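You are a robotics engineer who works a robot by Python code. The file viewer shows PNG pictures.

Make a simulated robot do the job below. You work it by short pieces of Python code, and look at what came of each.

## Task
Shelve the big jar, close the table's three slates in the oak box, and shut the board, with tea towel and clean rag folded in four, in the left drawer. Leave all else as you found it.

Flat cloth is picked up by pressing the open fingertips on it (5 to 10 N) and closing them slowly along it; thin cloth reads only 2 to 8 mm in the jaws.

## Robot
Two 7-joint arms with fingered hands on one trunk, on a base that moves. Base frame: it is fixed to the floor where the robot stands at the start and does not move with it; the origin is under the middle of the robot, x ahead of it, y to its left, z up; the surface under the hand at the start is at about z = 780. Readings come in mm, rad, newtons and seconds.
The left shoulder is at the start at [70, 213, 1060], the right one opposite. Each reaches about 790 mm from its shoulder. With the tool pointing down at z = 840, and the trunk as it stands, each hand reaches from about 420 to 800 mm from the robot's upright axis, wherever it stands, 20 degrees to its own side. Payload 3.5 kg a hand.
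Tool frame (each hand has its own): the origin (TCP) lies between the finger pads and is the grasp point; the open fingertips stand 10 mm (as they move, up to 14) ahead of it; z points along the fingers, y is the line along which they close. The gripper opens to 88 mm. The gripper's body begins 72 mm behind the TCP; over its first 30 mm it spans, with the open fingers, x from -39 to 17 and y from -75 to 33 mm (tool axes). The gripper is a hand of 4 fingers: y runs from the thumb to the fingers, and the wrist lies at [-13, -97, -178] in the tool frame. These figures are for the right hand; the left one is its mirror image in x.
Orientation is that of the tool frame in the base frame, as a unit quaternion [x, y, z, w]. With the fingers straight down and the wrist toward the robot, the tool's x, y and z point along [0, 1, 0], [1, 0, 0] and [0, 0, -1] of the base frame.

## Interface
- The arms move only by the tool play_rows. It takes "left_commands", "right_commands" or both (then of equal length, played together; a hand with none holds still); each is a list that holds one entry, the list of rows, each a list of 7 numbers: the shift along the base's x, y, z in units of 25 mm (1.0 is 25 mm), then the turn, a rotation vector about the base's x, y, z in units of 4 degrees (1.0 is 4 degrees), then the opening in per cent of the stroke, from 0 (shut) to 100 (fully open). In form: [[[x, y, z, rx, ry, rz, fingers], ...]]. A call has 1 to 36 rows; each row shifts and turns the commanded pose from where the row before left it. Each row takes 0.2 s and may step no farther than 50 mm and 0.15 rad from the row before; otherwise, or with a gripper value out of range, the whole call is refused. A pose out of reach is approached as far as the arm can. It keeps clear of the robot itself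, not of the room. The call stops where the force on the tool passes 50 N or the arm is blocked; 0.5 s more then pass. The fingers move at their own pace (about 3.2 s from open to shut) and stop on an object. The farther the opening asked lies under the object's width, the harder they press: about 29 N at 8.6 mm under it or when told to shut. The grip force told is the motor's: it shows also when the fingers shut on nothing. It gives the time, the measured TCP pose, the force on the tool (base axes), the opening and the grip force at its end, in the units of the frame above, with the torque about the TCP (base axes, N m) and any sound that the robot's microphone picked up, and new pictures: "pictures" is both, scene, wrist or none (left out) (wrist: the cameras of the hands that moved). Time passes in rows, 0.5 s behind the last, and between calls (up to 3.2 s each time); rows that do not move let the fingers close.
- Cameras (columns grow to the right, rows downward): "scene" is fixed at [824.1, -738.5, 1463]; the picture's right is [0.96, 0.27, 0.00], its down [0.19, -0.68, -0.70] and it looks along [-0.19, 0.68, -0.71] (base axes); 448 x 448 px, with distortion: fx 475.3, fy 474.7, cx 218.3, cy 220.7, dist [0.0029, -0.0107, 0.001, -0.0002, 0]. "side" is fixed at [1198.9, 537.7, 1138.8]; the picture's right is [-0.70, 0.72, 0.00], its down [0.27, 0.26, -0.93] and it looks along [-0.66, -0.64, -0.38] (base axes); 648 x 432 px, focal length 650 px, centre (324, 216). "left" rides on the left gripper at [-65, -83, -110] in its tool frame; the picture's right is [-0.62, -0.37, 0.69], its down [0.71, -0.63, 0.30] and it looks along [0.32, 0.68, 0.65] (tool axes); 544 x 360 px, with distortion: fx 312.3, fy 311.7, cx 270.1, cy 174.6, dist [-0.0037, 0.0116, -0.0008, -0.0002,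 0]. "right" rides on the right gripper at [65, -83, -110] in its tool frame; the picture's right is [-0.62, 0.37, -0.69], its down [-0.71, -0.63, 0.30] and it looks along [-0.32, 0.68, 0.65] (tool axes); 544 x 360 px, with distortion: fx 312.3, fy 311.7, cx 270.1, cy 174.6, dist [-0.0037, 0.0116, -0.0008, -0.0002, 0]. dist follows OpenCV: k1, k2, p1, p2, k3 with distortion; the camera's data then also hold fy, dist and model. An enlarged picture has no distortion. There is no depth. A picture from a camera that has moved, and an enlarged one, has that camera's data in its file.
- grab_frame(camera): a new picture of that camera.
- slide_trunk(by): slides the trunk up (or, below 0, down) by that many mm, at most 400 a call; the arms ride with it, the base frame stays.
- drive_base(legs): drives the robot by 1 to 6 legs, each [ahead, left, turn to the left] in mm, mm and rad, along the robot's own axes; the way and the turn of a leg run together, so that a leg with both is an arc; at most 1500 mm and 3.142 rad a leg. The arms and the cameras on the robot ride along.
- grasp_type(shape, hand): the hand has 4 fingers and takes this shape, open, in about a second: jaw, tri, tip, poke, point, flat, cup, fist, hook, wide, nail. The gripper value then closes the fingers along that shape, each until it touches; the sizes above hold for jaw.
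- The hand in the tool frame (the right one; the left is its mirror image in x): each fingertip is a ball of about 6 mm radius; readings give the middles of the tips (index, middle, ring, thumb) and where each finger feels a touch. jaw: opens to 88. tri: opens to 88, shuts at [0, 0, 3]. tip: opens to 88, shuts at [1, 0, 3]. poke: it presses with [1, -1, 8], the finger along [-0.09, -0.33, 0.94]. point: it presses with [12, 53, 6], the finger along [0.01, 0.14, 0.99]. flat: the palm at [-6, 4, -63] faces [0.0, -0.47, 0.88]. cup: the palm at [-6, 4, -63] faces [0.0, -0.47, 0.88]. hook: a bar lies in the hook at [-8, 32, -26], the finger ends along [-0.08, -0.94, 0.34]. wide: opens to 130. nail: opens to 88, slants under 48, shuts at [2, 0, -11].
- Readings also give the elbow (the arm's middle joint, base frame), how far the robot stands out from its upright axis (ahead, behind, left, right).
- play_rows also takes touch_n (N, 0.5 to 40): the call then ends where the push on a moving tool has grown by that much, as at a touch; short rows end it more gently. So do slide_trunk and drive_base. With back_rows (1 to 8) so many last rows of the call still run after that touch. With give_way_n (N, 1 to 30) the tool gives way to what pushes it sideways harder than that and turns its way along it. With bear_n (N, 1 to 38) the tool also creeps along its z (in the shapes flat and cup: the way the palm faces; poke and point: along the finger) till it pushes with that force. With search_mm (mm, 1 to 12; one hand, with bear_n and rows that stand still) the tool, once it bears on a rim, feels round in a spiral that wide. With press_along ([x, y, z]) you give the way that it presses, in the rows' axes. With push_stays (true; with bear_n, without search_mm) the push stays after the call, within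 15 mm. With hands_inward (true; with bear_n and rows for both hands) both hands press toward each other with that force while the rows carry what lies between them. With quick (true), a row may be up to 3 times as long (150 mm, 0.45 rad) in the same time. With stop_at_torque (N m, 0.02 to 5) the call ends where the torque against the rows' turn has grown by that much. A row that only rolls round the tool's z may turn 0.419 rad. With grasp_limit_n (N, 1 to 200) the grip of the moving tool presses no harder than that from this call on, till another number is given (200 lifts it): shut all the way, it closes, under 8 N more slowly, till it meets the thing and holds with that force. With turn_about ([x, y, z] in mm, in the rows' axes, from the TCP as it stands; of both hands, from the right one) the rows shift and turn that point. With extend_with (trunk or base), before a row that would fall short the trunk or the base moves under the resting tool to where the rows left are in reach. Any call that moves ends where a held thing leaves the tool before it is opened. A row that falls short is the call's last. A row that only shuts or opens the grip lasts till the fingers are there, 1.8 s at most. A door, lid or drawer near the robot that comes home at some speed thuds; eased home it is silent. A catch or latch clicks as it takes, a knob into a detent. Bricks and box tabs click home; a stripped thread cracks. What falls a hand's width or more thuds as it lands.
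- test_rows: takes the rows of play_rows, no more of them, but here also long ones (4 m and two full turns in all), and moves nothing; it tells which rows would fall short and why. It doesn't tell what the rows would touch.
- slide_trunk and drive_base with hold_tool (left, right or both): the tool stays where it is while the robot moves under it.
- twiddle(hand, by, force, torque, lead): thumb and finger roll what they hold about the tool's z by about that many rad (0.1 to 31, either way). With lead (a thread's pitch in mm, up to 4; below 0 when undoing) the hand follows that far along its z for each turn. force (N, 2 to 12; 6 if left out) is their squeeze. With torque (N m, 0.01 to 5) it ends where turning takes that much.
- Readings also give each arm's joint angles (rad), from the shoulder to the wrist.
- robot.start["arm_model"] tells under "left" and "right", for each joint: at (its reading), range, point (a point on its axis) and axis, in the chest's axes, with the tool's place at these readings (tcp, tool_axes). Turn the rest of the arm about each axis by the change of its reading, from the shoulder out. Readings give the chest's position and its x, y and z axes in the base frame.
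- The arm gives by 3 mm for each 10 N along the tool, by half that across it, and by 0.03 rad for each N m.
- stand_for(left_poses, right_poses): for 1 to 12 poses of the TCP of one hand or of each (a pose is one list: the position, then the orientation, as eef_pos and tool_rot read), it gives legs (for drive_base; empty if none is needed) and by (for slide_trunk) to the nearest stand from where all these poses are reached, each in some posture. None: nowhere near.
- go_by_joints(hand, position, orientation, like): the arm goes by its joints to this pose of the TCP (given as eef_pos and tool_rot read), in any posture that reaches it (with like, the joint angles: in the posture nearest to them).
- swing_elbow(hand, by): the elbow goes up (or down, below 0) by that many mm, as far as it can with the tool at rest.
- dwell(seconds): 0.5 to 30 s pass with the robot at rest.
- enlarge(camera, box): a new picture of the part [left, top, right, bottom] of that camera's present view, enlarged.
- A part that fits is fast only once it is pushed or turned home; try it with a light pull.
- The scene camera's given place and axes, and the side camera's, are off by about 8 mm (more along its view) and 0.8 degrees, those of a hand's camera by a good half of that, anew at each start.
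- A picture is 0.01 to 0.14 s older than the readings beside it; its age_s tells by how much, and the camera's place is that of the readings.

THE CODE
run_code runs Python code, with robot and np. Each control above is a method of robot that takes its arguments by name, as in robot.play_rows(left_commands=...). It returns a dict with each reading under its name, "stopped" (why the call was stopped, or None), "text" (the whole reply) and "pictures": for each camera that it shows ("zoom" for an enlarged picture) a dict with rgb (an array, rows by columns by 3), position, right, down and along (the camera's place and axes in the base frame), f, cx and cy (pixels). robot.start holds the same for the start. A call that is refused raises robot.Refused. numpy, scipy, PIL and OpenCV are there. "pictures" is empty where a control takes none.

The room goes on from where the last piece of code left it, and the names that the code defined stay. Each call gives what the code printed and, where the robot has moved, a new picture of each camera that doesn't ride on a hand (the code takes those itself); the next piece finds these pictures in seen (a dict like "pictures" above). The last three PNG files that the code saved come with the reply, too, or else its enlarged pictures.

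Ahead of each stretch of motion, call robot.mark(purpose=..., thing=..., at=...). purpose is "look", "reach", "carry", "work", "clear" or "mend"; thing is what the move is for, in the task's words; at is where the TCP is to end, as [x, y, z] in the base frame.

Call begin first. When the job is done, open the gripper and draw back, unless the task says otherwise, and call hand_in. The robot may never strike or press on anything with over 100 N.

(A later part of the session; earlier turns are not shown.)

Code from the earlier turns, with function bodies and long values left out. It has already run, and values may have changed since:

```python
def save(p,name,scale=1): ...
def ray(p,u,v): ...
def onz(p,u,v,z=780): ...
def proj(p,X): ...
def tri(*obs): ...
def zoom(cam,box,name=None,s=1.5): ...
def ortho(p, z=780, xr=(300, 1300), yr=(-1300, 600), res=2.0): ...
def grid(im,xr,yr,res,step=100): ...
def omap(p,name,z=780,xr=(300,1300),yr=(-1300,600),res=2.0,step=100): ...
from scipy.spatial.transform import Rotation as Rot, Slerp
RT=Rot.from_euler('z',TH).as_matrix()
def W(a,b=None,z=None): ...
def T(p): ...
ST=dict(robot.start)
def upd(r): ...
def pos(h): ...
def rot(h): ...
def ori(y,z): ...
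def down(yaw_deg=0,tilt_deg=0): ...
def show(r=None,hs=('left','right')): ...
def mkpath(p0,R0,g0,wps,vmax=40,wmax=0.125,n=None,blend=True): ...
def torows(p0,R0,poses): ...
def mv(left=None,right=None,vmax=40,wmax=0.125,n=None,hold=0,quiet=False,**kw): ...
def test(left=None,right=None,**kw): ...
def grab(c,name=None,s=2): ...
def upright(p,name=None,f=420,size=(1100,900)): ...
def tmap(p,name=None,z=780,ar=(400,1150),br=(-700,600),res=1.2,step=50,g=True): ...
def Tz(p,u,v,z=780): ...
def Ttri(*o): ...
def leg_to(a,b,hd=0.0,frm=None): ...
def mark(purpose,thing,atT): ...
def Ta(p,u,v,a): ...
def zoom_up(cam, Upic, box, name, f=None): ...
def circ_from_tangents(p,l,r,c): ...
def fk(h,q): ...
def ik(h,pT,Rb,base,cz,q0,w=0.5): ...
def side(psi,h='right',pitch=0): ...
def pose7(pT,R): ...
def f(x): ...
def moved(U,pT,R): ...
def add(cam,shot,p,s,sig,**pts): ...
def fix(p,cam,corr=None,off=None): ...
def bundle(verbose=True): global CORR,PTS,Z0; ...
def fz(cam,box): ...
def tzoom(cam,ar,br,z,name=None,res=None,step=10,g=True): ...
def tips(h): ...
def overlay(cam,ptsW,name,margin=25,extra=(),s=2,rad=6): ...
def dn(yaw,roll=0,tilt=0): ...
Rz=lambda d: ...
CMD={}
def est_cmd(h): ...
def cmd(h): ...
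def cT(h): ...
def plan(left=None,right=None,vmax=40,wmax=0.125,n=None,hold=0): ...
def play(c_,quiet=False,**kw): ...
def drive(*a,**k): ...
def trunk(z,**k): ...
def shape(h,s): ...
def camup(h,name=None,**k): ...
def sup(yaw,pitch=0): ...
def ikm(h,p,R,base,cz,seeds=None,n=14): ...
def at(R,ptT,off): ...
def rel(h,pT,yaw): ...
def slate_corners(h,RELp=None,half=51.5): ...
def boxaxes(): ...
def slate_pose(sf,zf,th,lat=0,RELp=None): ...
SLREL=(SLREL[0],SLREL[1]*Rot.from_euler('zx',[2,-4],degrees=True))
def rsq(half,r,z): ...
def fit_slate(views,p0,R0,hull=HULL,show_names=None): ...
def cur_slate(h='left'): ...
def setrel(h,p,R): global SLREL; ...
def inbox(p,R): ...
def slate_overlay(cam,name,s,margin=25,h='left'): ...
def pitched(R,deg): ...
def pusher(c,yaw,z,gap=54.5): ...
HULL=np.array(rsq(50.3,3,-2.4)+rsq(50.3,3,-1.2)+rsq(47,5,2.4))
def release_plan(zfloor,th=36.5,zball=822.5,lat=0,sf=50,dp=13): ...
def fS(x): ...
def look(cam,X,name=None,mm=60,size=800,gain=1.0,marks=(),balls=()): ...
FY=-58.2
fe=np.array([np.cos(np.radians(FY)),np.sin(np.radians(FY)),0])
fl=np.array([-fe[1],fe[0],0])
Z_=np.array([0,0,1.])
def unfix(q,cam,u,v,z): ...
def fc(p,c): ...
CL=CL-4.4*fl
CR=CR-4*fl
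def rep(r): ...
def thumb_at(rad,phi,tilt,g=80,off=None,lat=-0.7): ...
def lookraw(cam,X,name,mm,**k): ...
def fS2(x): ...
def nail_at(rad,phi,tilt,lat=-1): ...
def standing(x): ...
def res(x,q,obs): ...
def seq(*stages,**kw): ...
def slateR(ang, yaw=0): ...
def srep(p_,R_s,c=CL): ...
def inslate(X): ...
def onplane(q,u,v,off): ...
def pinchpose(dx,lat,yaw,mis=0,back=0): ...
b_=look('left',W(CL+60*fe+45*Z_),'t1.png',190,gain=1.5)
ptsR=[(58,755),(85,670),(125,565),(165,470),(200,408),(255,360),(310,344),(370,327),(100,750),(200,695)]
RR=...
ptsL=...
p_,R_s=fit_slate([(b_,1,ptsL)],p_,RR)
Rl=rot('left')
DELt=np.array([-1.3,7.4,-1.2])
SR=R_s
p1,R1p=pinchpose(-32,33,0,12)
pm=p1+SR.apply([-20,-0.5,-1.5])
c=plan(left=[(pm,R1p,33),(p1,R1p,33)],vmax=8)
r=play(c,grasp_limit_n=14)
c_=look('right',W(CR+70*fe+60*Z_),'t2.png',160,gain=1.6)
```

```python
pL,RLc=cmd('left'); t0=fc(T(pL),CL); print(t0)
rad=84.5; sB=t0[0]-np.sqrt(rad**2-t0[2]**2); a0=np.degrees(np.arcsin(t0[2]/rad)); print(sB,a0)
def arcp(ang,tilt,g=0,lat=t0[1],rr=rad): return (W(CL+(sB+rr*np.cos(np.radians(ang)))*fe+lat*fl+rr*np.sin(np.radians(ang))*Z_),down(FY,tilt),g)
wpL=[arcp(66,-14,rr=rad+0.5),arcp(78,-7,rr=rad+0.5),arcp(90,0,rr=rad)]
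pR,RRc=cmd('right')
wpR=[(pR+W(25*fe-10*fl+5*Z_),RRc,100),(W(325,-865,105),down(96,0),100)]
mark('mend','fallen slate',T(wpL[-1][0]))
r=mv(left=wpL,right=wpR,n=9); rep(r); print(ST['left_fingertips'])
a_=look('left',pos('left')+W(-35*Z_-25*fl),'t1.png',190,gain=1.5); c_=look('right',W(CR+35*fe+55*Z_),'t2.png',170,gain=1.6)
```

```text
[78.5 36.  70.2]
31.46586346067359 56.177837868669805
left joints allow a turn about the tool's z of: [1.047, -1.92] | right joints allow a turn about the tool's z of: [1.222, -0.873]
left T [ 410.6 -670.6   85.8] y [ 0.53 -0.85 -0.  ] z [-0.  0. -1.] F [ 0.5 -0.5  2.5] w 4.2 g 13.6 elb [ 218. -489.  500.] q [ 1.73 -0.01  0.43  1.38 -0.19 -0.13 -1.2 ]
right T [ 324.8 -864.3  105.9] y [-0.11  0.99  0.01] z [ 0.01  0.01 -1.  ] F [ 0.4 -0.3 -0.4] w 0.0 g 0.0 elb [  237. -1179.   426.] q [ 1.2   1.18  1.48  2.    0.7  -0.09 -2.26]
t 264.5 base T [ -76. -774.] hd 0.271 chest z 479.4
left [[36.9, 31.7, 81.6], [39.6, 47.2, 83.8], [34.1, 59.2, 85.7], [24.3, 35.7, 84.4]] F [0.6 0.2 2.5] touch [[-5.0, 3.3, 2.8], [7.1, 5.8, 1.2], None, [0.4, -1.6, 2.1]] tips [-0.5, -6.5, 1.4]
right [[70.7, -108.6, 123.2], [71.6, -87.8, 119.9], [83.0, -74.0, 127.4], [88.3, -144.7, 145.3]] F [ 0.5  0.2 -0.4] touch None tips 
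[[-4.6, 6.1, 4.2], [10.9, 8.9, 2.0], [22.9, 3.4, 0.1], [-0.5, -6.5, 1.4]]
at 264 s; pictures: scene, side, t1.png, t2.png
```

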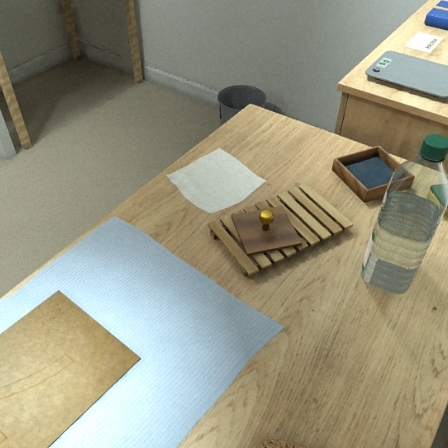

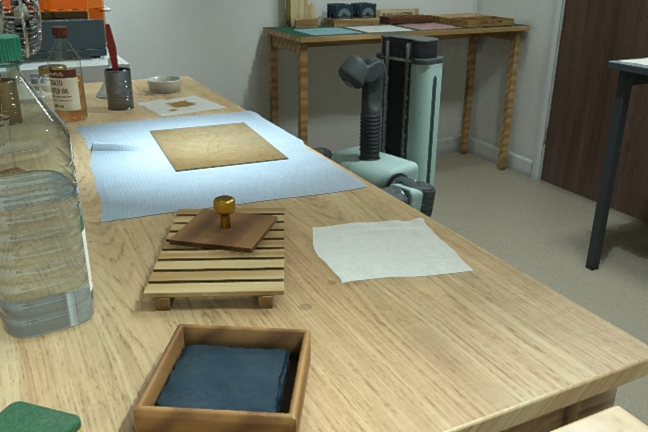

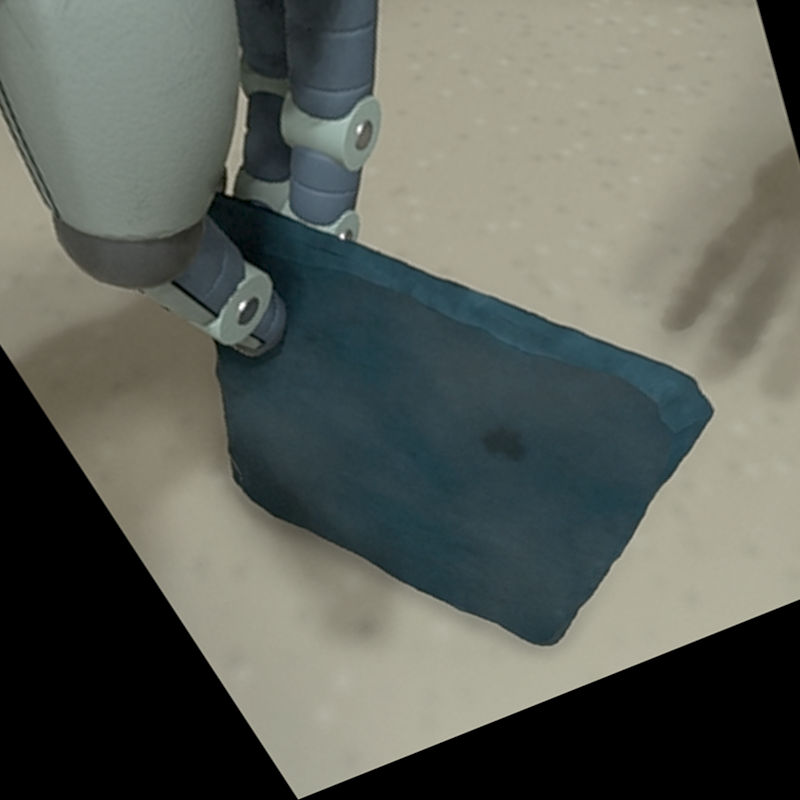

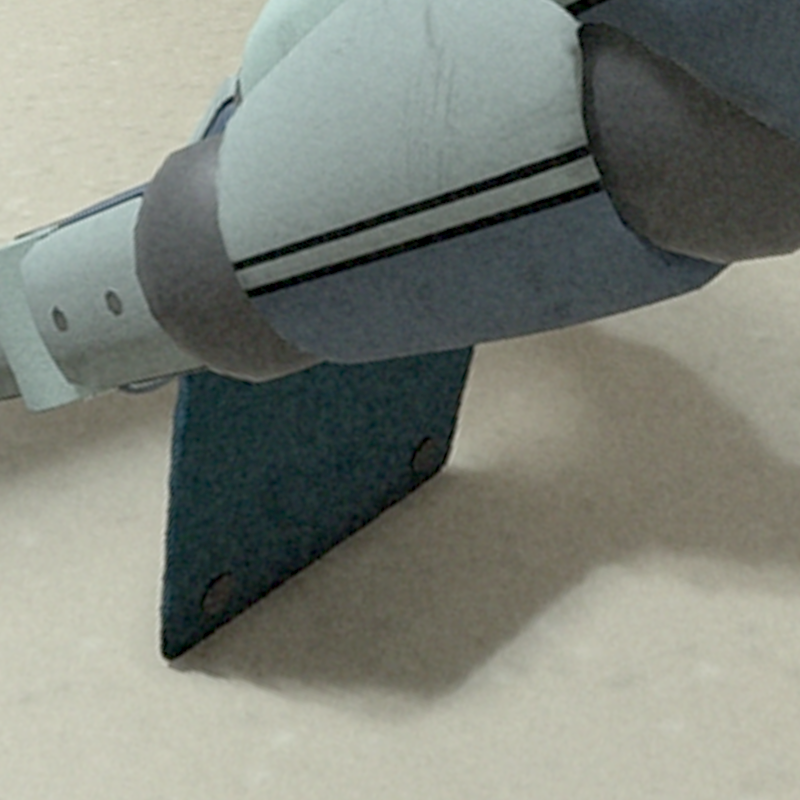

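```python
ptsL=[(218,360),(228,450),(262,503),(340,545),(430,595),(520,637),(575,615),(630,530),(690,447),(690,375),(600,340),(500,300),(400,258),(300,220)]
pp,RR=fit_slate([(a_,1,ptsL)],W(CL+24*fe+5*fl+50*Z_),slateR(88)); srep(pp,RR)
Rl=rot('left'); SP=pp+Rl.apply(DELt); SR=RR
print([inslate(t).tolist() for t in tips('left')], 'TCP',inslate(pos('left')))
print([fc(Tz(c_,u,v,-2),CR) for u,v in[(170,660),(446,470)]])
```

```text
rms 0.29
centre [18.1  5.9 48. ] slope 79.0 x [-1.9  0.3 -9.8] z [-9.8  0.6  1.9]
[[7.4, -44.1, -3.9], [14.1, 58.7, -2.1], [33.6, 55.6, 99.0], [26.9, -47.1, 97.2]]
[[-33.1, -28.3, -3.3], [-35.4, -44.0, -4.6], [-35.8, -55.6, 1.9], [-33.4, -31.5, 9.8]] TCP [-36.  -32.5   3.7]
[array([  2.7, -42.7,  -2. ]), array([ 9.3, 58. , -2. ])]
at 264 s; pictures: none, as the robot has not moved
```

```python
pL,RLc=cmd('left'); t0=fc(T(pL),CL); print(t0)
Ru=down(FY-2,10); pu=W(CL+18*fe+t0[1]*fl+(t0[2]+1)*Z_)
mark('mend','fallen slate',T(pu)-32*fl)
r=mv(left=[(pu,Ru,0)],n=4); rep(r)
a_=look('left',pos('left')+W(-35*Z_-25*fl),'t1.png',190,gain=1.5); c_=look('right',W(CR+15*fe+55*Z_),'t2.png',170,gain=1.6)
```

```text
[31.5 36.  84.5]
left joints allow a turn about the tool's z of: [1.396, -2.443]
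left T [ 403.9 -659.1   86.7] y [ 0.49 -0.85  0.17] z [ 0.08 -0.14 -0.99] F [0.6 0.5 2.5] w 5.0 g 13.7 elb [ 209. -451.  484.] q [ 1.68  0.11  0.41  1.42 -0.39 -0.11 -1.34]
t 265.7 base T [ -77. -774.] hd 0.271 chest z 479.3
left [[22.9, 29.7, 84.8], [26.5, 45.3, 85.6], [21.7, 59.4, 87.2], [12.2, 35.5, 84.7]] F [-0.2  0.7  2.5] touch [[-7.3, 2.0, 2.9], [7.2, 5.0, -0.3], None, [-0.8, -2.1, 2.6]] tips [-1.3, -5.5, 1.1]
right [[71.0, -108.4, 122.3], [71.3, -87.0, 119.3], [83.2, -73.8, 126.9], [88.5, -144.6, 144.8]] F [ 0.3  0.3 -0.3] touch None tips
at 266 s; pictures: scene, side, t1.png, t2.png
```

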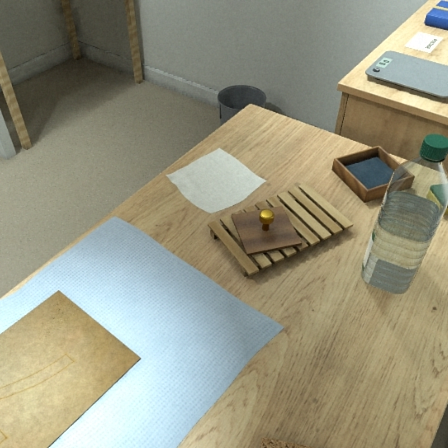

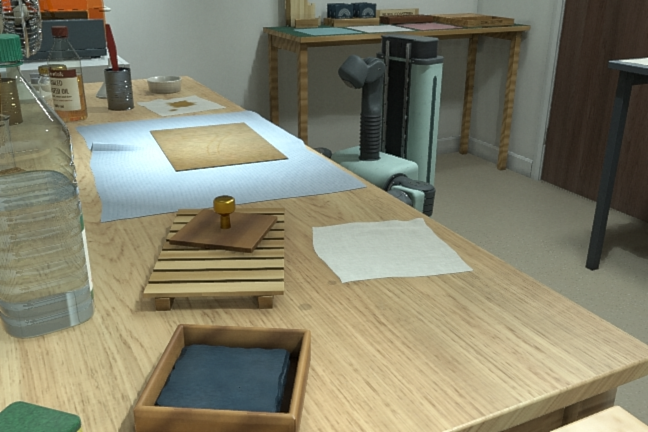

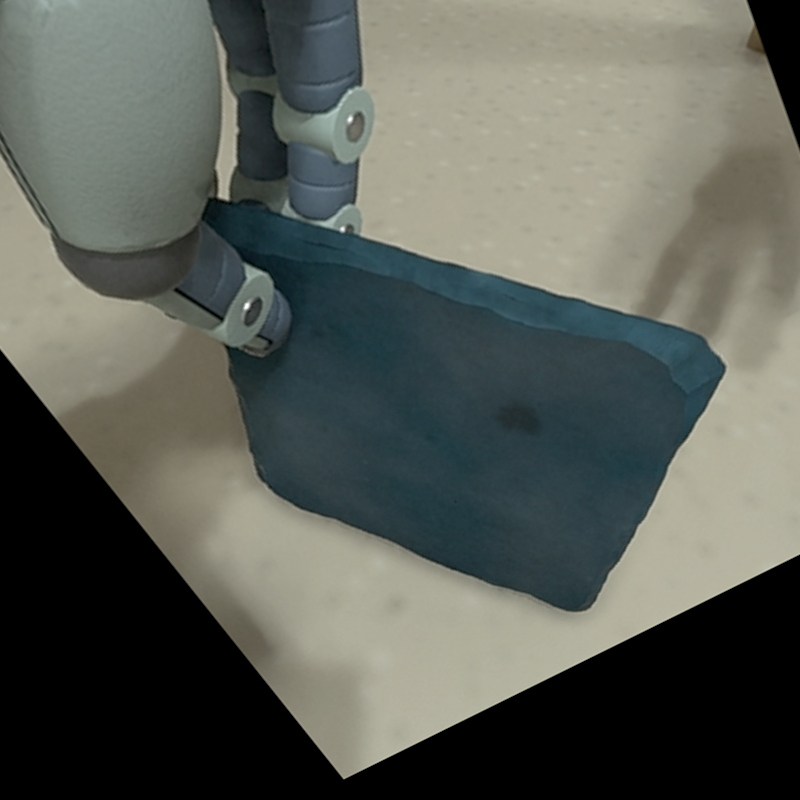

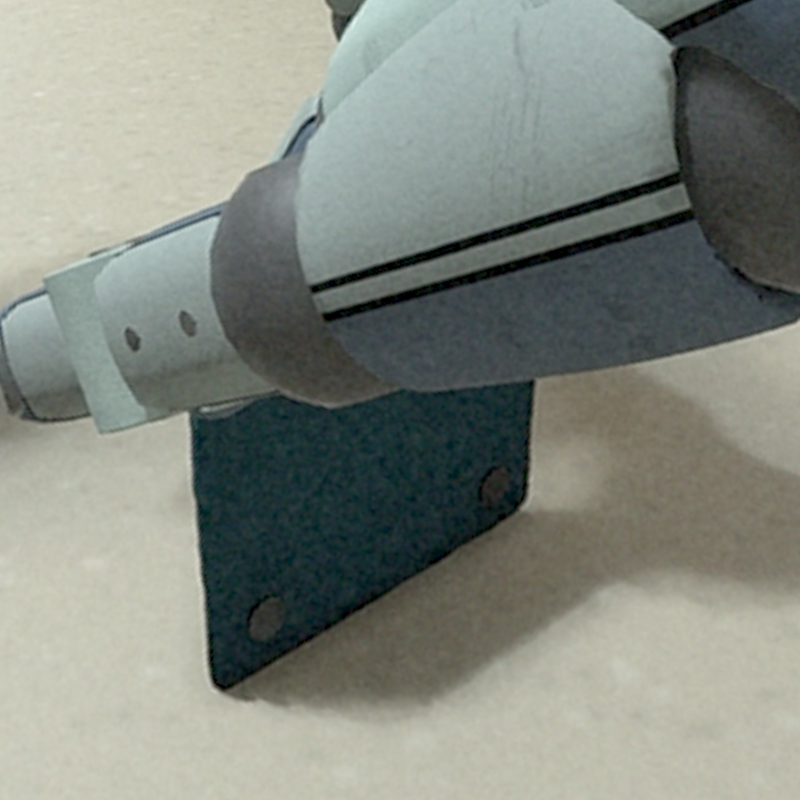

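```python
ptsL=[(232,372),(252,455),(290,503),(370,537),(470,577),(555,606),(603,587),(650,510),(700,412),(700,333),(600,305),(500,276),(400,248),(280,212)]
pp,RR=fit_slate([(a_,1,ptsL)],W(CL+12*fe+5*fl+50*Z_),slateR(89,-4)); srep(pp,RR)
Rl=rot('left'); SP=pp+Rl.apply(DELt); SR=RR
print([inslate(t).tolist() for t in tips('left')], 'TCP',inslate(pos('left')))
print([fc(Tz(c_,u,v,-2),CR) for u,v in[(222,690),(524,508)]])
```

```text
rms 0.35
centre [ 9.6  4.5 47.7] slope 88.6 x [ -0.2   0.2 -10. ] z [-10.    0.9   0.2]
[[6.0, -46.2, -4.5], [15.8, 56.3, -3.1], [17.8, 54.8, 99.8], [8.1, -47.7, 98.5]]
[[-34.4, -27.6, -3.0], [-35.0, -43.5, -5.1], [-36.3, -57.2, 1.1], [-34.0, -32.4, 8.2]] TCP [-36.1 -34.1   3. ]
[array([  1. , -44.1,  -2. ]), array([11. , 56.3, -2. ])]
at 266 s; pictures: none, as the robot has not moved
```

```python
p_now=pos('left'); R_now=rot('left'); CMD['left']=cmd('left')
tg=p_now+SR.apply([0,36,0]); tg[2]=85.0; Rg_=down(FY-5.5,0)
c=seq(dict(left=[(cmd('left')[0]+[0,0,1],R_now,18)],n=1),dict(left=[(cmd('left')[0]+[0,0,1],R_now,18)],n=2),dict(left=[(tg,Rg_,18)],n=6))
c['left_commands'][0]+=[[0,0,0,0,0,0,0]]*2
mark('mend','fallen slate',T(tg))
r=play(c,grasp_limit_n=200); rep(r); print(ST['left_fingertips'])
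a_=look('left',pos('left')+W(-35*Z_),'t1.png',190,gain=1.5); c_=look('right',W(CR+15*fe+55*Z_),'t2.png',170,gain=1.6)
```

```text
left joints allow a turn about the tool's z of: [1.745, -2.094]
left T [ 371.9 -674.3   84.8] y [ 0.44 -0.9  -0.01] z [-0.    0.01 -1.  ] F [0.6 0.4 0.2] w 0.0 g 29.0 elb [ 216. -486.  513.] q [ 1.78 -0.01  0.39  1.53 -0.24 -0.09 -1.28]
t 269.5 base T [ -76. -774.] hd 0.271 chest z 479.3
left [[17.9, -5.2, 81.2], [18.1, 11.0, 82.8], [15.2, 24.3, 85.1], [6.5, 0.4, 83.4]] F [-0.1  0.7  0.2] touch [[-6.2, 1.9, 4.3], [8.6, 0.0, 1.9], [21.7, -4.1, 0.4], [-1.5, -4.5, 2.6]] tips [-1.7, -7.0, 1.5]
right [[71.0, -108.4, 122.3], [71.3, -87.0, 119.3], [83.2, -73.8, 126.9], [88.5, -144.6, 144.8]] F [ 0.2  0.2 -0.2] touch None tips 
[[-6.2, 4.9, 3.6], [10.0, 3.6, 2.0], [22.9, -0.6, -0.3], [-1.7, -7.0, 1.5]]
at 270 s; pictures: scene, side, t1.png, t2.png
```

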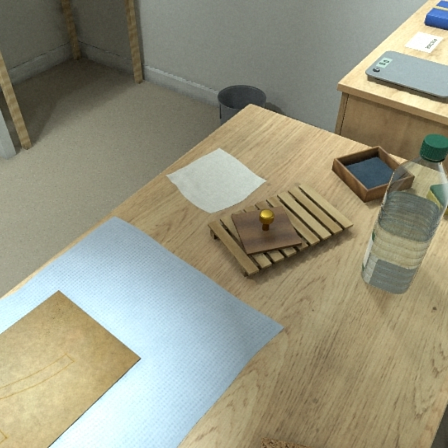

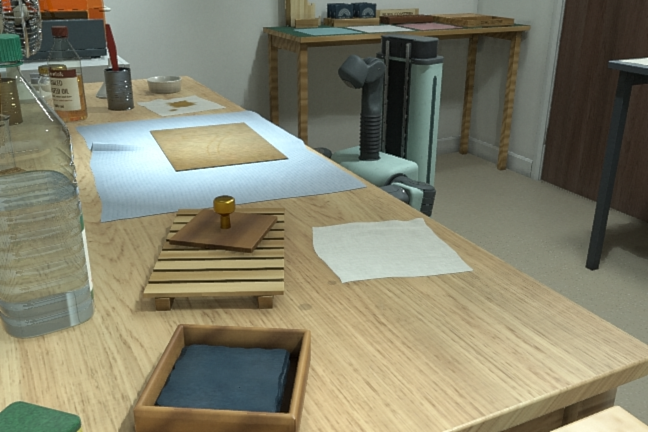

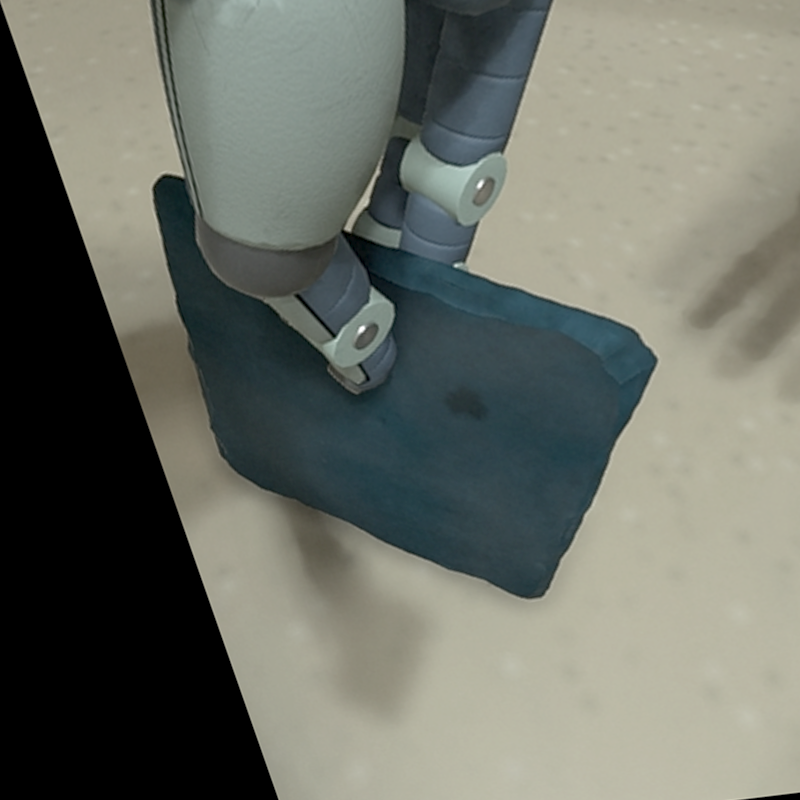

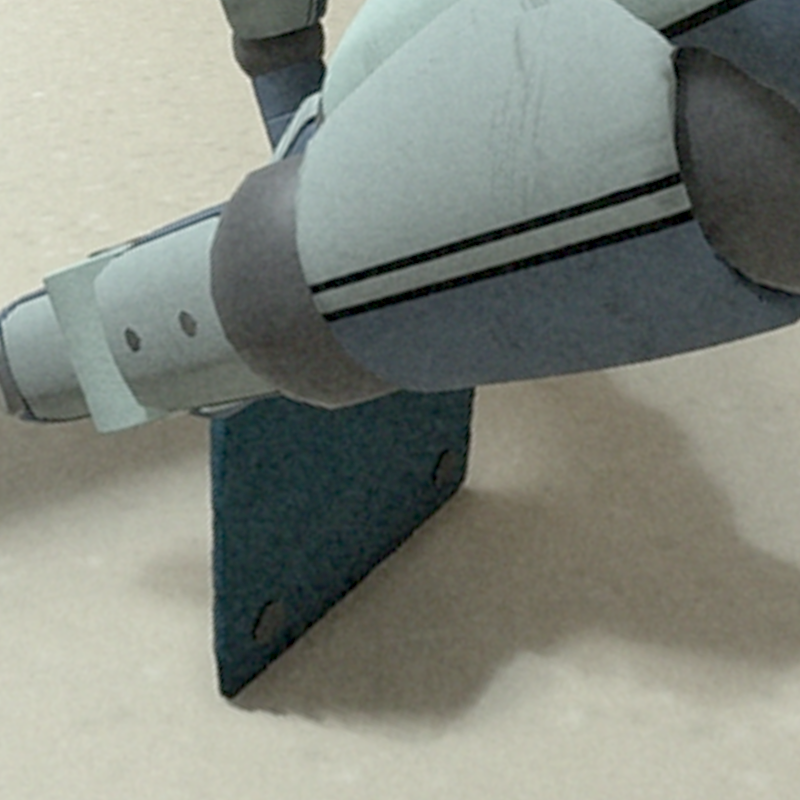

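```python
ptsL=[(156,210),(185,330),(215,440),(260,487),(350,525),(440,566),(515,595),(560,570),(605,470),(640,392),(630,327),(550,298),(480,275),(400,249)]
pp,RR=fit_slate([(a_,1,ptsL)],W(CL+5*fe+5*fl+50*Z_),slateR(89,6)); srep(pp,RR)
SLREL_old=SLREL
setrel('left',pp+rot('left').apply([-1.3,4.5,1.0]),RR); print(SLREL[0].round(1),SLREL[1].as_matrix().round(2))
mark('carry','slate',(561,455,930))
pL,RLc=cmd('left')
r=mv(left=[(pL+[0,0,40],RLc,0),(W(306,-600,250),down(-56),0)],right=[(W(322,-858,200),down(96,0),100)],vmax=28); rep(r)
if not r.get('stopped'):
    trunk(ST['chest position'][2]+400)
if not ST.get('stopped'): trunk(1160)
print(ST['left_fingertips'],ST.get('left_touch'))
a_=look('left',pos('left')+W(-35*Z_),'t1.png',190,gain=1.2)
```

```text
rms 0.3
centre [ 5.2  3.5 47.9] slope 85.7 x [ -0.8   0.  -10. ] z [-9.9 -1.2  0.7]
[[9.9, -47.3, -4.2], [-2.5, 54.9, -3.1], [5.3, 54.9, 99.6], [17.6, -47.4, 98.6]]
[-0.1 -3.8 38. ] [[-0.01 -0.98 -0.21]
 [-0.07  0.21 -0.97]
 [ 1.    0.01 -0.07]]
left joints allow a turn about the tool's z of: [2.094, -1.396] | right joints allow a turn about the tool's z of: [0.873, -1.047]
left T [ 306.3 -599.1  250.6] y [ 0.56 -0.83 -0.  ] z [-0.  0. -1.] F [-0.1 -0.  -1.5] w 0.0 g 29.1 elb [ 118. -421.  670.] q [ 2.38  0.29  0.31  2.12 -0.18 -0.1  -1.22]
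right T [ 322.  -857.2  200. ] y [-0.11  0.99  0.01] z [ 0.01  0.01 -1.  ] F [ 0.3 -0.2 -0.1] w 0.0 g 0.1 elb [  231. -1190.   459.] q [ 1.37  1.24  1.62  2.18  0.91 -0.17 -2.04]
t 271.8 base T [ -76. -774.] hd 0.271 chest z 480.7
left [[-79.8, -20.8, 247.0], [-81.7, -4.6, 248.6], [-86.4, 8.1, 250.9], [-91.9, -16.7, 249.1]] F [-0.  -0.1 -1.5] touch [[-5.6, 2.1, 4.2], [8.6, -2.0, 1.8], [22.6, -2.4, 0.4], [-1.4, -4.1, 2.3]] tips [-1.7, -7.0, 1.5]
right [[63.2, -107.2, 216.9], [64.3, -86.4, 213.2], [75.4, -72.6, 221.5], [80.7, -143.4, 239.4]] F [ 0.3  0.1 -0.1] touch None tips 
left T [ 306.2 -599.7  649.6] y [ 0.56 -0.83 -0.  ] z [-0.  0. -1.] F [ 0.   0.  -1.3] w 0.0 g 29.4 elb [ 118. -421. 1069.] q [ 2.38  0.29  0.31  2.12 -0.18 -0.09 -1.22]
right T [ 322.4 -856.9  599.9] y [-0.11  0.99  0.01] z [ 0.01  0.01 -1.  ] F [ 0.1 -0.3 -0.2] w 0.0 g 0.0 elb [  231. -1190.   858.] q [ 1.37  1.24  1.63  2.18  0.91 -0.17 -2.04]
t 277.1 base T [ -76. -774.] hd 0.271 chest z 881.0
left T [ 307.2 -600.   928.4] y [ 0.56 -0.83 -0.  ] z [-0.  0. -1.] F [-0.   0.1 -1.1] w 0.0 g 28.6 elb [ 118. -421. 1348.] q [ 2.38  0.29  0.31  2.12 -0.18 -0.09 -1.22]
right T [ 323.  -857.9  878.2] y [-0.11  0.99  0.01] z [ 0.01  0.01 -1.  ] F [ 0.6 -0.4  0.1] w 0.0 g 0.0 elb [  231. -1191.  1136.] q [ 1.37  1.25  1.63  2.19  0.92 -0.17 -2.04]
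t 281.1 base T [ -76. -774.] hd 0.271 chest z 1159.0
[[-6.2, 4.9, 3.6], [9.3, 3.8, 3.2], [24.5, 0.4, -0.5], [-0.2, -7.1, 2.1]] [[-5.5, 1.8, 3.6], [8.0, -0.5, 3.4], [24.1, -3.6, 0.3], [1.3, -4.6, 1.5]]
at 281 s; pictures: scene, side, t1.png
```

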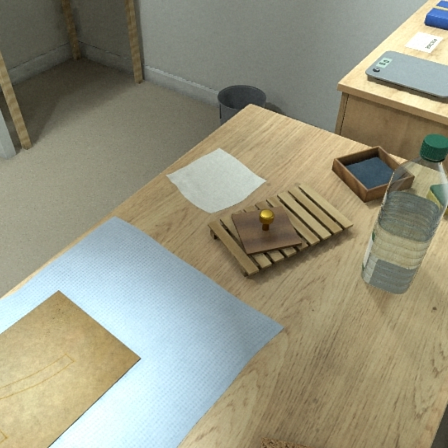

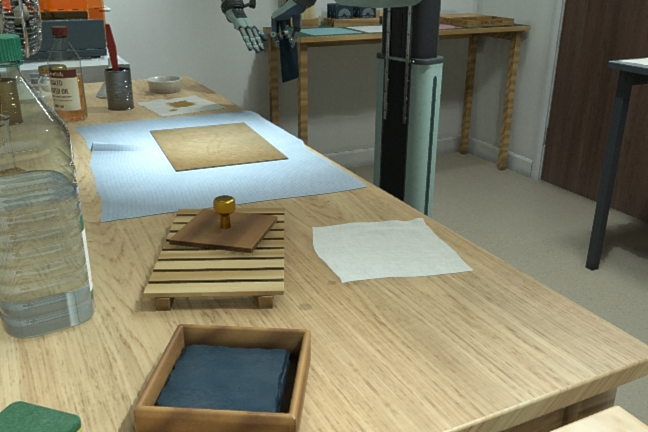

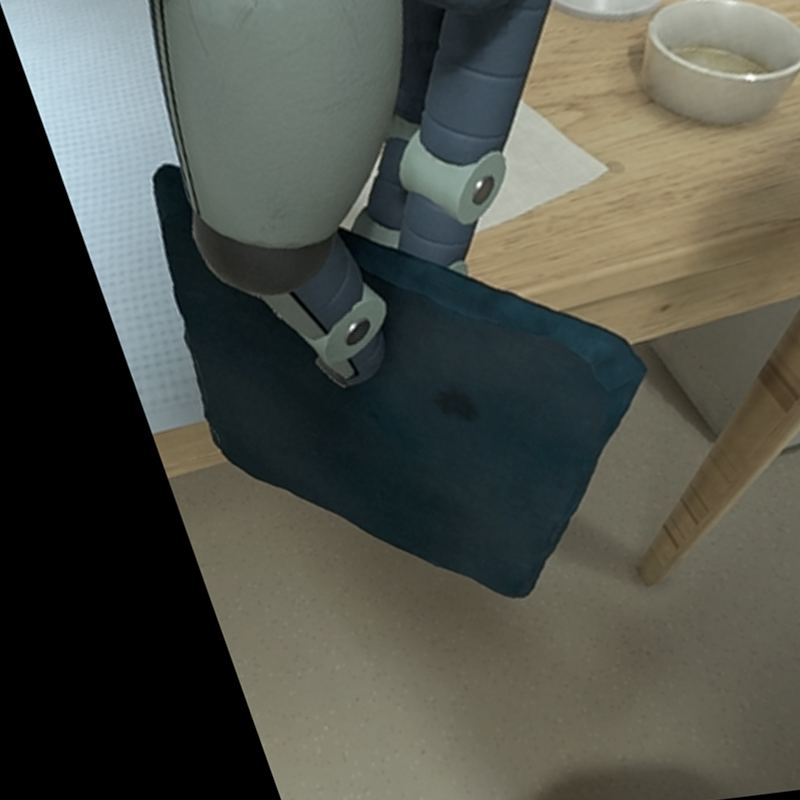

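```python
PS0=fix(grab('scene'),'scene'); PD0=fix(grab('side'),'side')
TS1=tzoom('scene',(390,900),(-420,110),778,'m1.png',step=50)
TS2=tzoom('side',(390,900),(-620,110),778,'m2.png',step=50)
TS3=tzoom('scene',(400,660),(130,390),778,'m3.png',step=20)
TS4=tzoom('side',(400,660),(130,390),778,None,step=20)
mark('carry','slate',(561,455,930))
r=drive((178,271,0.3))
```

```text
left T [570.8 439.2 928.7] y [ 0.56 -0.83 -0.  ] z [-0.  0. -1.] F [ 0.1  0.1 -1.2] w 0.0 g 29.7 elb [ 382.  618. 1348.] q [ 2.39  0.29  0.31  2.12 -0.18 -0.1  -1.22]
right T [585.6 181.4 879. ] y [-0.1   0.99  0.01] z [ 0.01  0.01 -1.  ] F [ 0.2 -0.2 -0.1] w 0.0 g 0.1 elb [ 492. -152. 1137.] q [ 1.37  1.25  1.63  2.19  0.92 -0.17 -2.04]
t 287.0 base T [184. 261.] hd 0.267 chest z 1159.3
stands out [460.0, 260.0, 350.0, 550.0]
at 287 s; pictures: scene, side, m1.png, m2.png, m3.png
```

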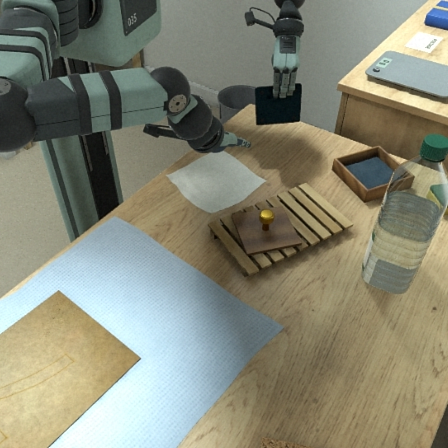

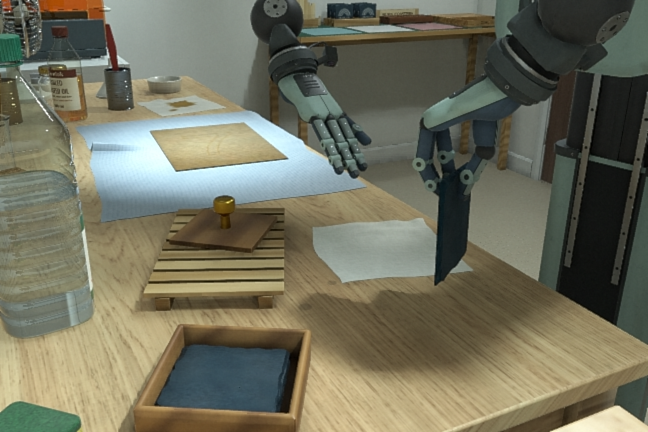

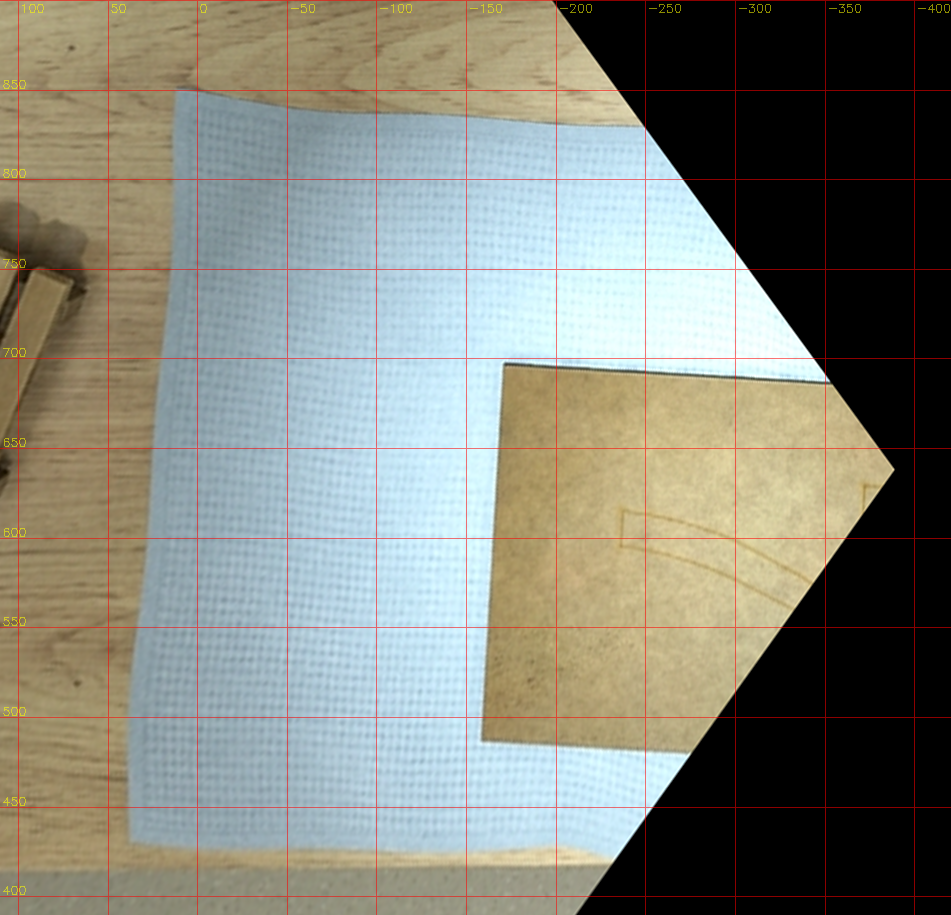

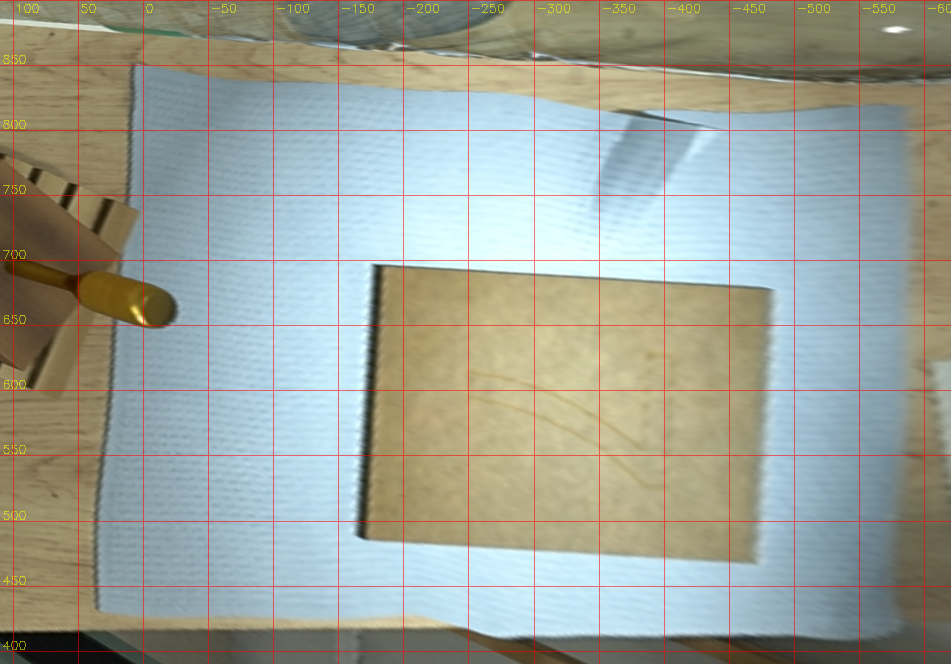

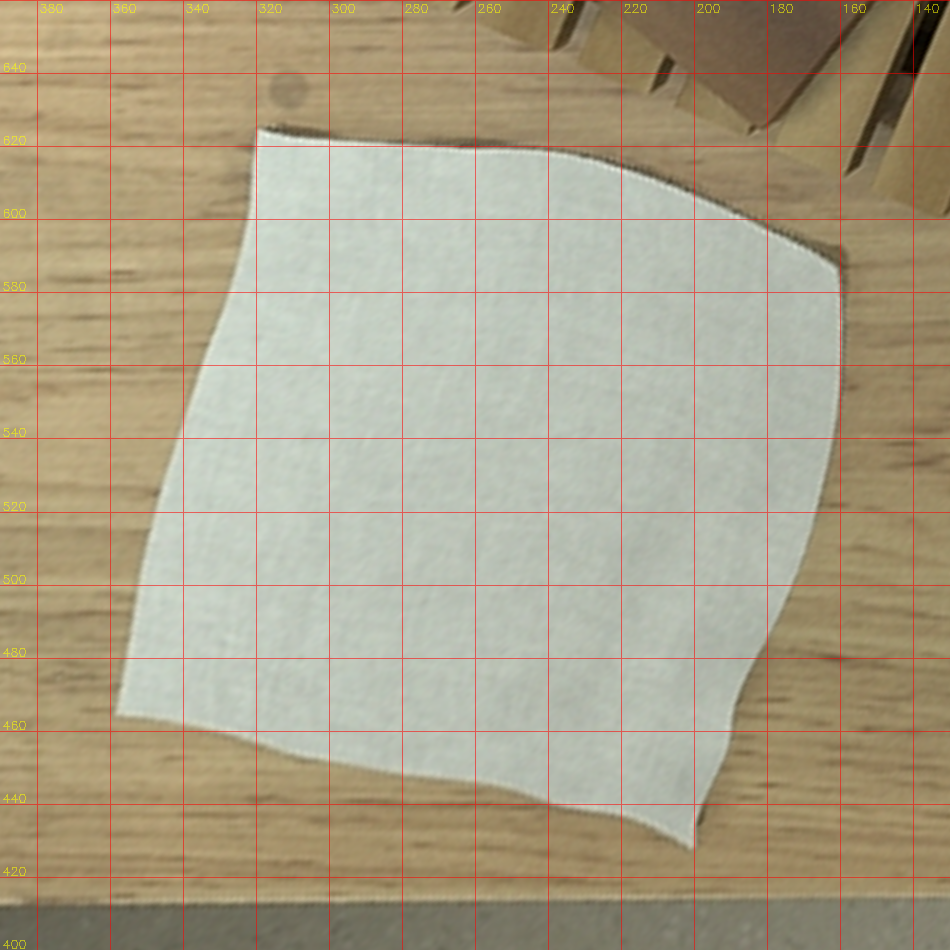

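```python
Qa=slate_overlay('side','qa.png',1.0); Qb=slate_overlay('scene','qb.png',1.0)
ph,Rh_=slate_pose(45,832,38); M=RT.T@Rh_.as_matrix(); print(T(ph),M[:,1],M[:,2])
Lw=[(W(650,485,940),down(50,0),0),(W(735,500,915),Slerp([0,1],Rot.concatenate([down(50,0),Rh_]))([0.75])[0],0),(ph,Rh_,0)]
test(left=Lw,wmax=0.14)
q=np.array(ST['left_joint angles']); BS=(184,261,0.267)
for p,R,g in mkpath(*cmd('left'),0,Lw,wmax=0.14)[::2]:
    q,e,el,wr=ik('left',T(p),R,BS,1160,q); X=np.array([T(x) for x in p+R.apply(SLREL[0])+(R*SLREL[1]).apply(HULL)])
    print(T(p).round(0),q,e,'low',X[np.argmin(X[:,2])].round(0))
```

```text
[787.3  477.48 888.01] [-0.46  0.51 -0.73] [ 0.65 -0.36 -0.67]
27 rows: every row is in reach
left fingertips at the last pose, as now bent (base frame): [[908.0, 181.0, 882.0], [896.0, 175.0, 879.0], [882.0, 170.0, 882.0], [905.0, 172.0, 891.0]]
[574. 441. 929.] [ 2.38  0.29  0.31  2.12 -0.17 -0.07 -1.17] 0.0 low [540. 409. 840.]
[585. 448. 931.] [ 2.4   0.27  0.33  2.16 -0.08  0.11 -0.91] 0.0 low [562. 408. 842.]
[597. 454. 932.] [ 2.42  0.2   0.37  2.18  0.05  0.25 -0.58] 0.0 low [585. 410. 844.]
[609. 461. 934.] [ 2.44  0.1   0.42  2.17  0.23  0.32 -0.2 ] 0.0 low [610. 415. 845.]
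[621. 468. 936.] [ 2.44 -0.02  0.47  2.13  0.42  0.28  0.19] 0.0 low [634. 424. 847.]
[632. 475. 937.] [ 2.43 -0.12  0.51  2.04  0.59  0.16  0.51] 0.0 low [657. 436. 849.]
[644. 482. 939.] [ 2.39 -0.2   0.54  1.92  0.74 -0.01  0.76] 0.0 low [679. 451. 850.]
[659. 487. 937.] [ 2.33 -0.2   0.55  1.79  0.81 -0.15  0.92] 0.0 low [614. 494. 848.]
[677. 490. 932.] [ 2.26 -0.14  0.56  1.68  0.82 -0.23  1.07] 0.0 low [637. 474. 841.]
[695. 493. 927.] [ 2.19 -0.08  0.58  1.57  0.83 -0.29  1.22] 0.0 low [665. 456. 838.]
[713. 496. 921.] [ 2.12 -0.02  0.62  1.47  0.83 -0.34  1.38] 0.0 low [698. 442. 838.]
[732. 499. 916.] [ 2.05  0.04  0.67  1.38  0.83 -0.36  1.54] 0.0 low [733. 432. 841.]
[762. 488. 901.] [ 1.94  0.03  0.73  1.21  0.82 -0.39  1.71] 0.0 low [783. 414. 837.]
[787. 477. 888.] [ 1.84 -0.    0.77  1.04  0.81 -0.41  1.84] 0.0 low [870. 484. 833.]
at 287 s; pictures: scene, side, qa.png, qb.png
```

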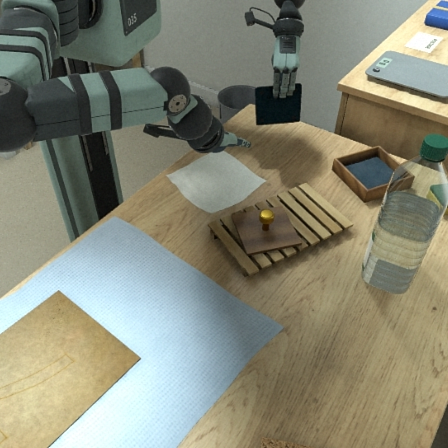

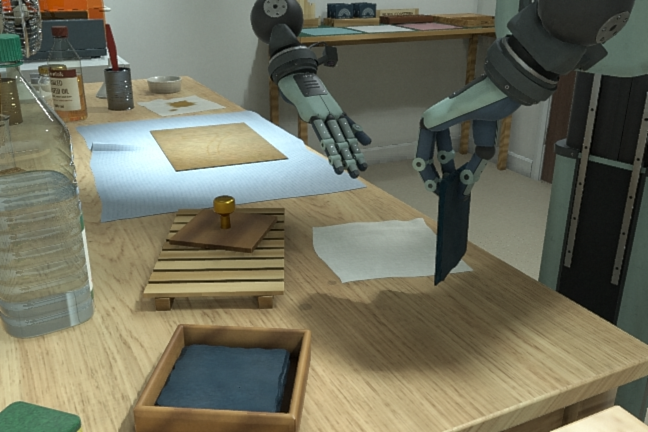

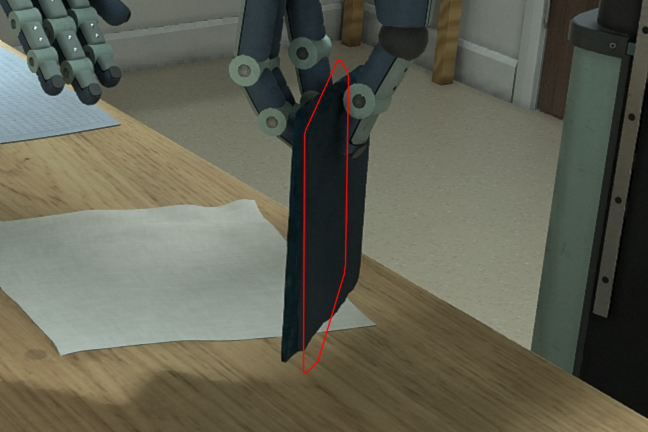

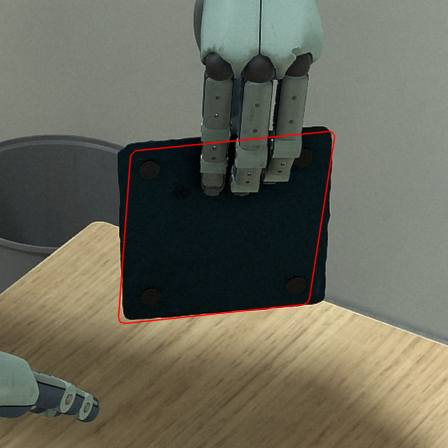

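```python
va=[(292,150),(288,230),(283,330),(281,357),(305,342),(335,312),(359,280),(364,200),(367,150)]
vb=[(118,160),(120,230),(123,300),(140,319),(220,313),(310,304),(327,280),(330,200),(333,145),(320,129),(190,138),(135,142)]
pp,RR=fit_slate([(Qa,1.0,va),(Qb,1.0,vb)],*cur_slate()); setrel('left',pp,RR); print(SLREL[0].round(1),SLREL[1].as_matrix().round(2))
ph,Rh_=slate_pose(45,830,38); M=RT.T@Rh_.as_matrix(); print(T(ph),M[:,1],M[:,2])
Lw=[(W(650,485,940),down(50,0),0),(W(735,500,915),Slerp([0,1],Rot.concatenate([down(50,0),Rh_]))([0.75])[0],0),(ph,Rh_,0)]
r=test(left=Lw,wmax=0.14)
```

```text
rms 0.62
[ 0.8 -5.1 36.9] [[ 0.08 -0.99 -0.07]
 [-0.05  0.06 -1.  ]
 [ 1.    0.09 -0.05]]
[785.73 475.56 883.77] [-0.54  0.38 -0.75] [ 0.7  -0.3  -0.65]
28 rows: every row is in reach
left fingertips at the last pose, as now bent (base frame): [[904.0, 180.0, 877.0], [893.0, 171.0, 875.0], [880.0, 165.0, 878.0], [902.0, 171.0, 886.0]]
at 287 s; pictures: scene, side
```

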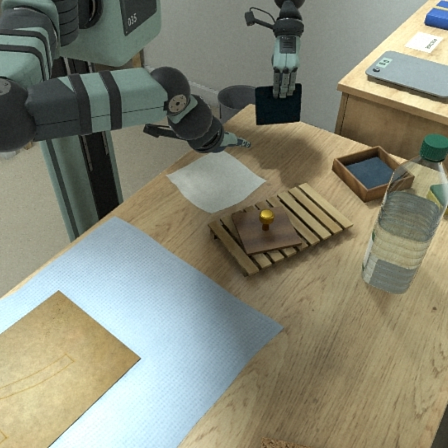

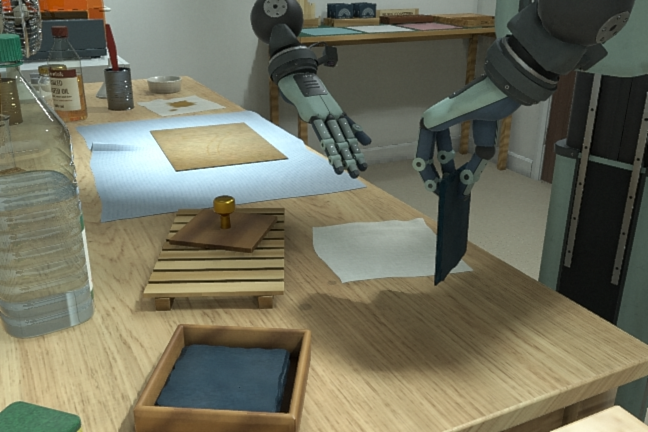

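```python
mark('carry','slate',T(ph))
r=mv(left=Lw,wmax=0.14)
Qa=slate_overlay('side','qa.png',1.6); Qb=slate_overlay('scene','qb.png',2.0); inbox(*cur_slate())
```

```text
left joints allow a turn about the tool's z of: [1.92, -2.443]
left T [783.8 475.  882.3] y [-0.54  0.38 -0.75] z [ 0.7  -0.3  -0.65] F [ 0.4  0.8 -1.1] w 0.0 g 29.0 elb [ 477.  552. 1216.] q [ 1.83  0.03  0.84  1.09  0.84 -0.37  2.  ]
t 293.7 base T [184. 261.] hd 0.267 chest z 1158.8
corners FL,FR,NR,NL (s,lat,z): [[43.7, 50.0, 828.6], [43.3, -53.0, 828.1], [-37.9, -53.0, 891.6], [-37.5, 50.0, 892.0]]
at 294 s; pictures: scene, side, qa.png, qb.png
```

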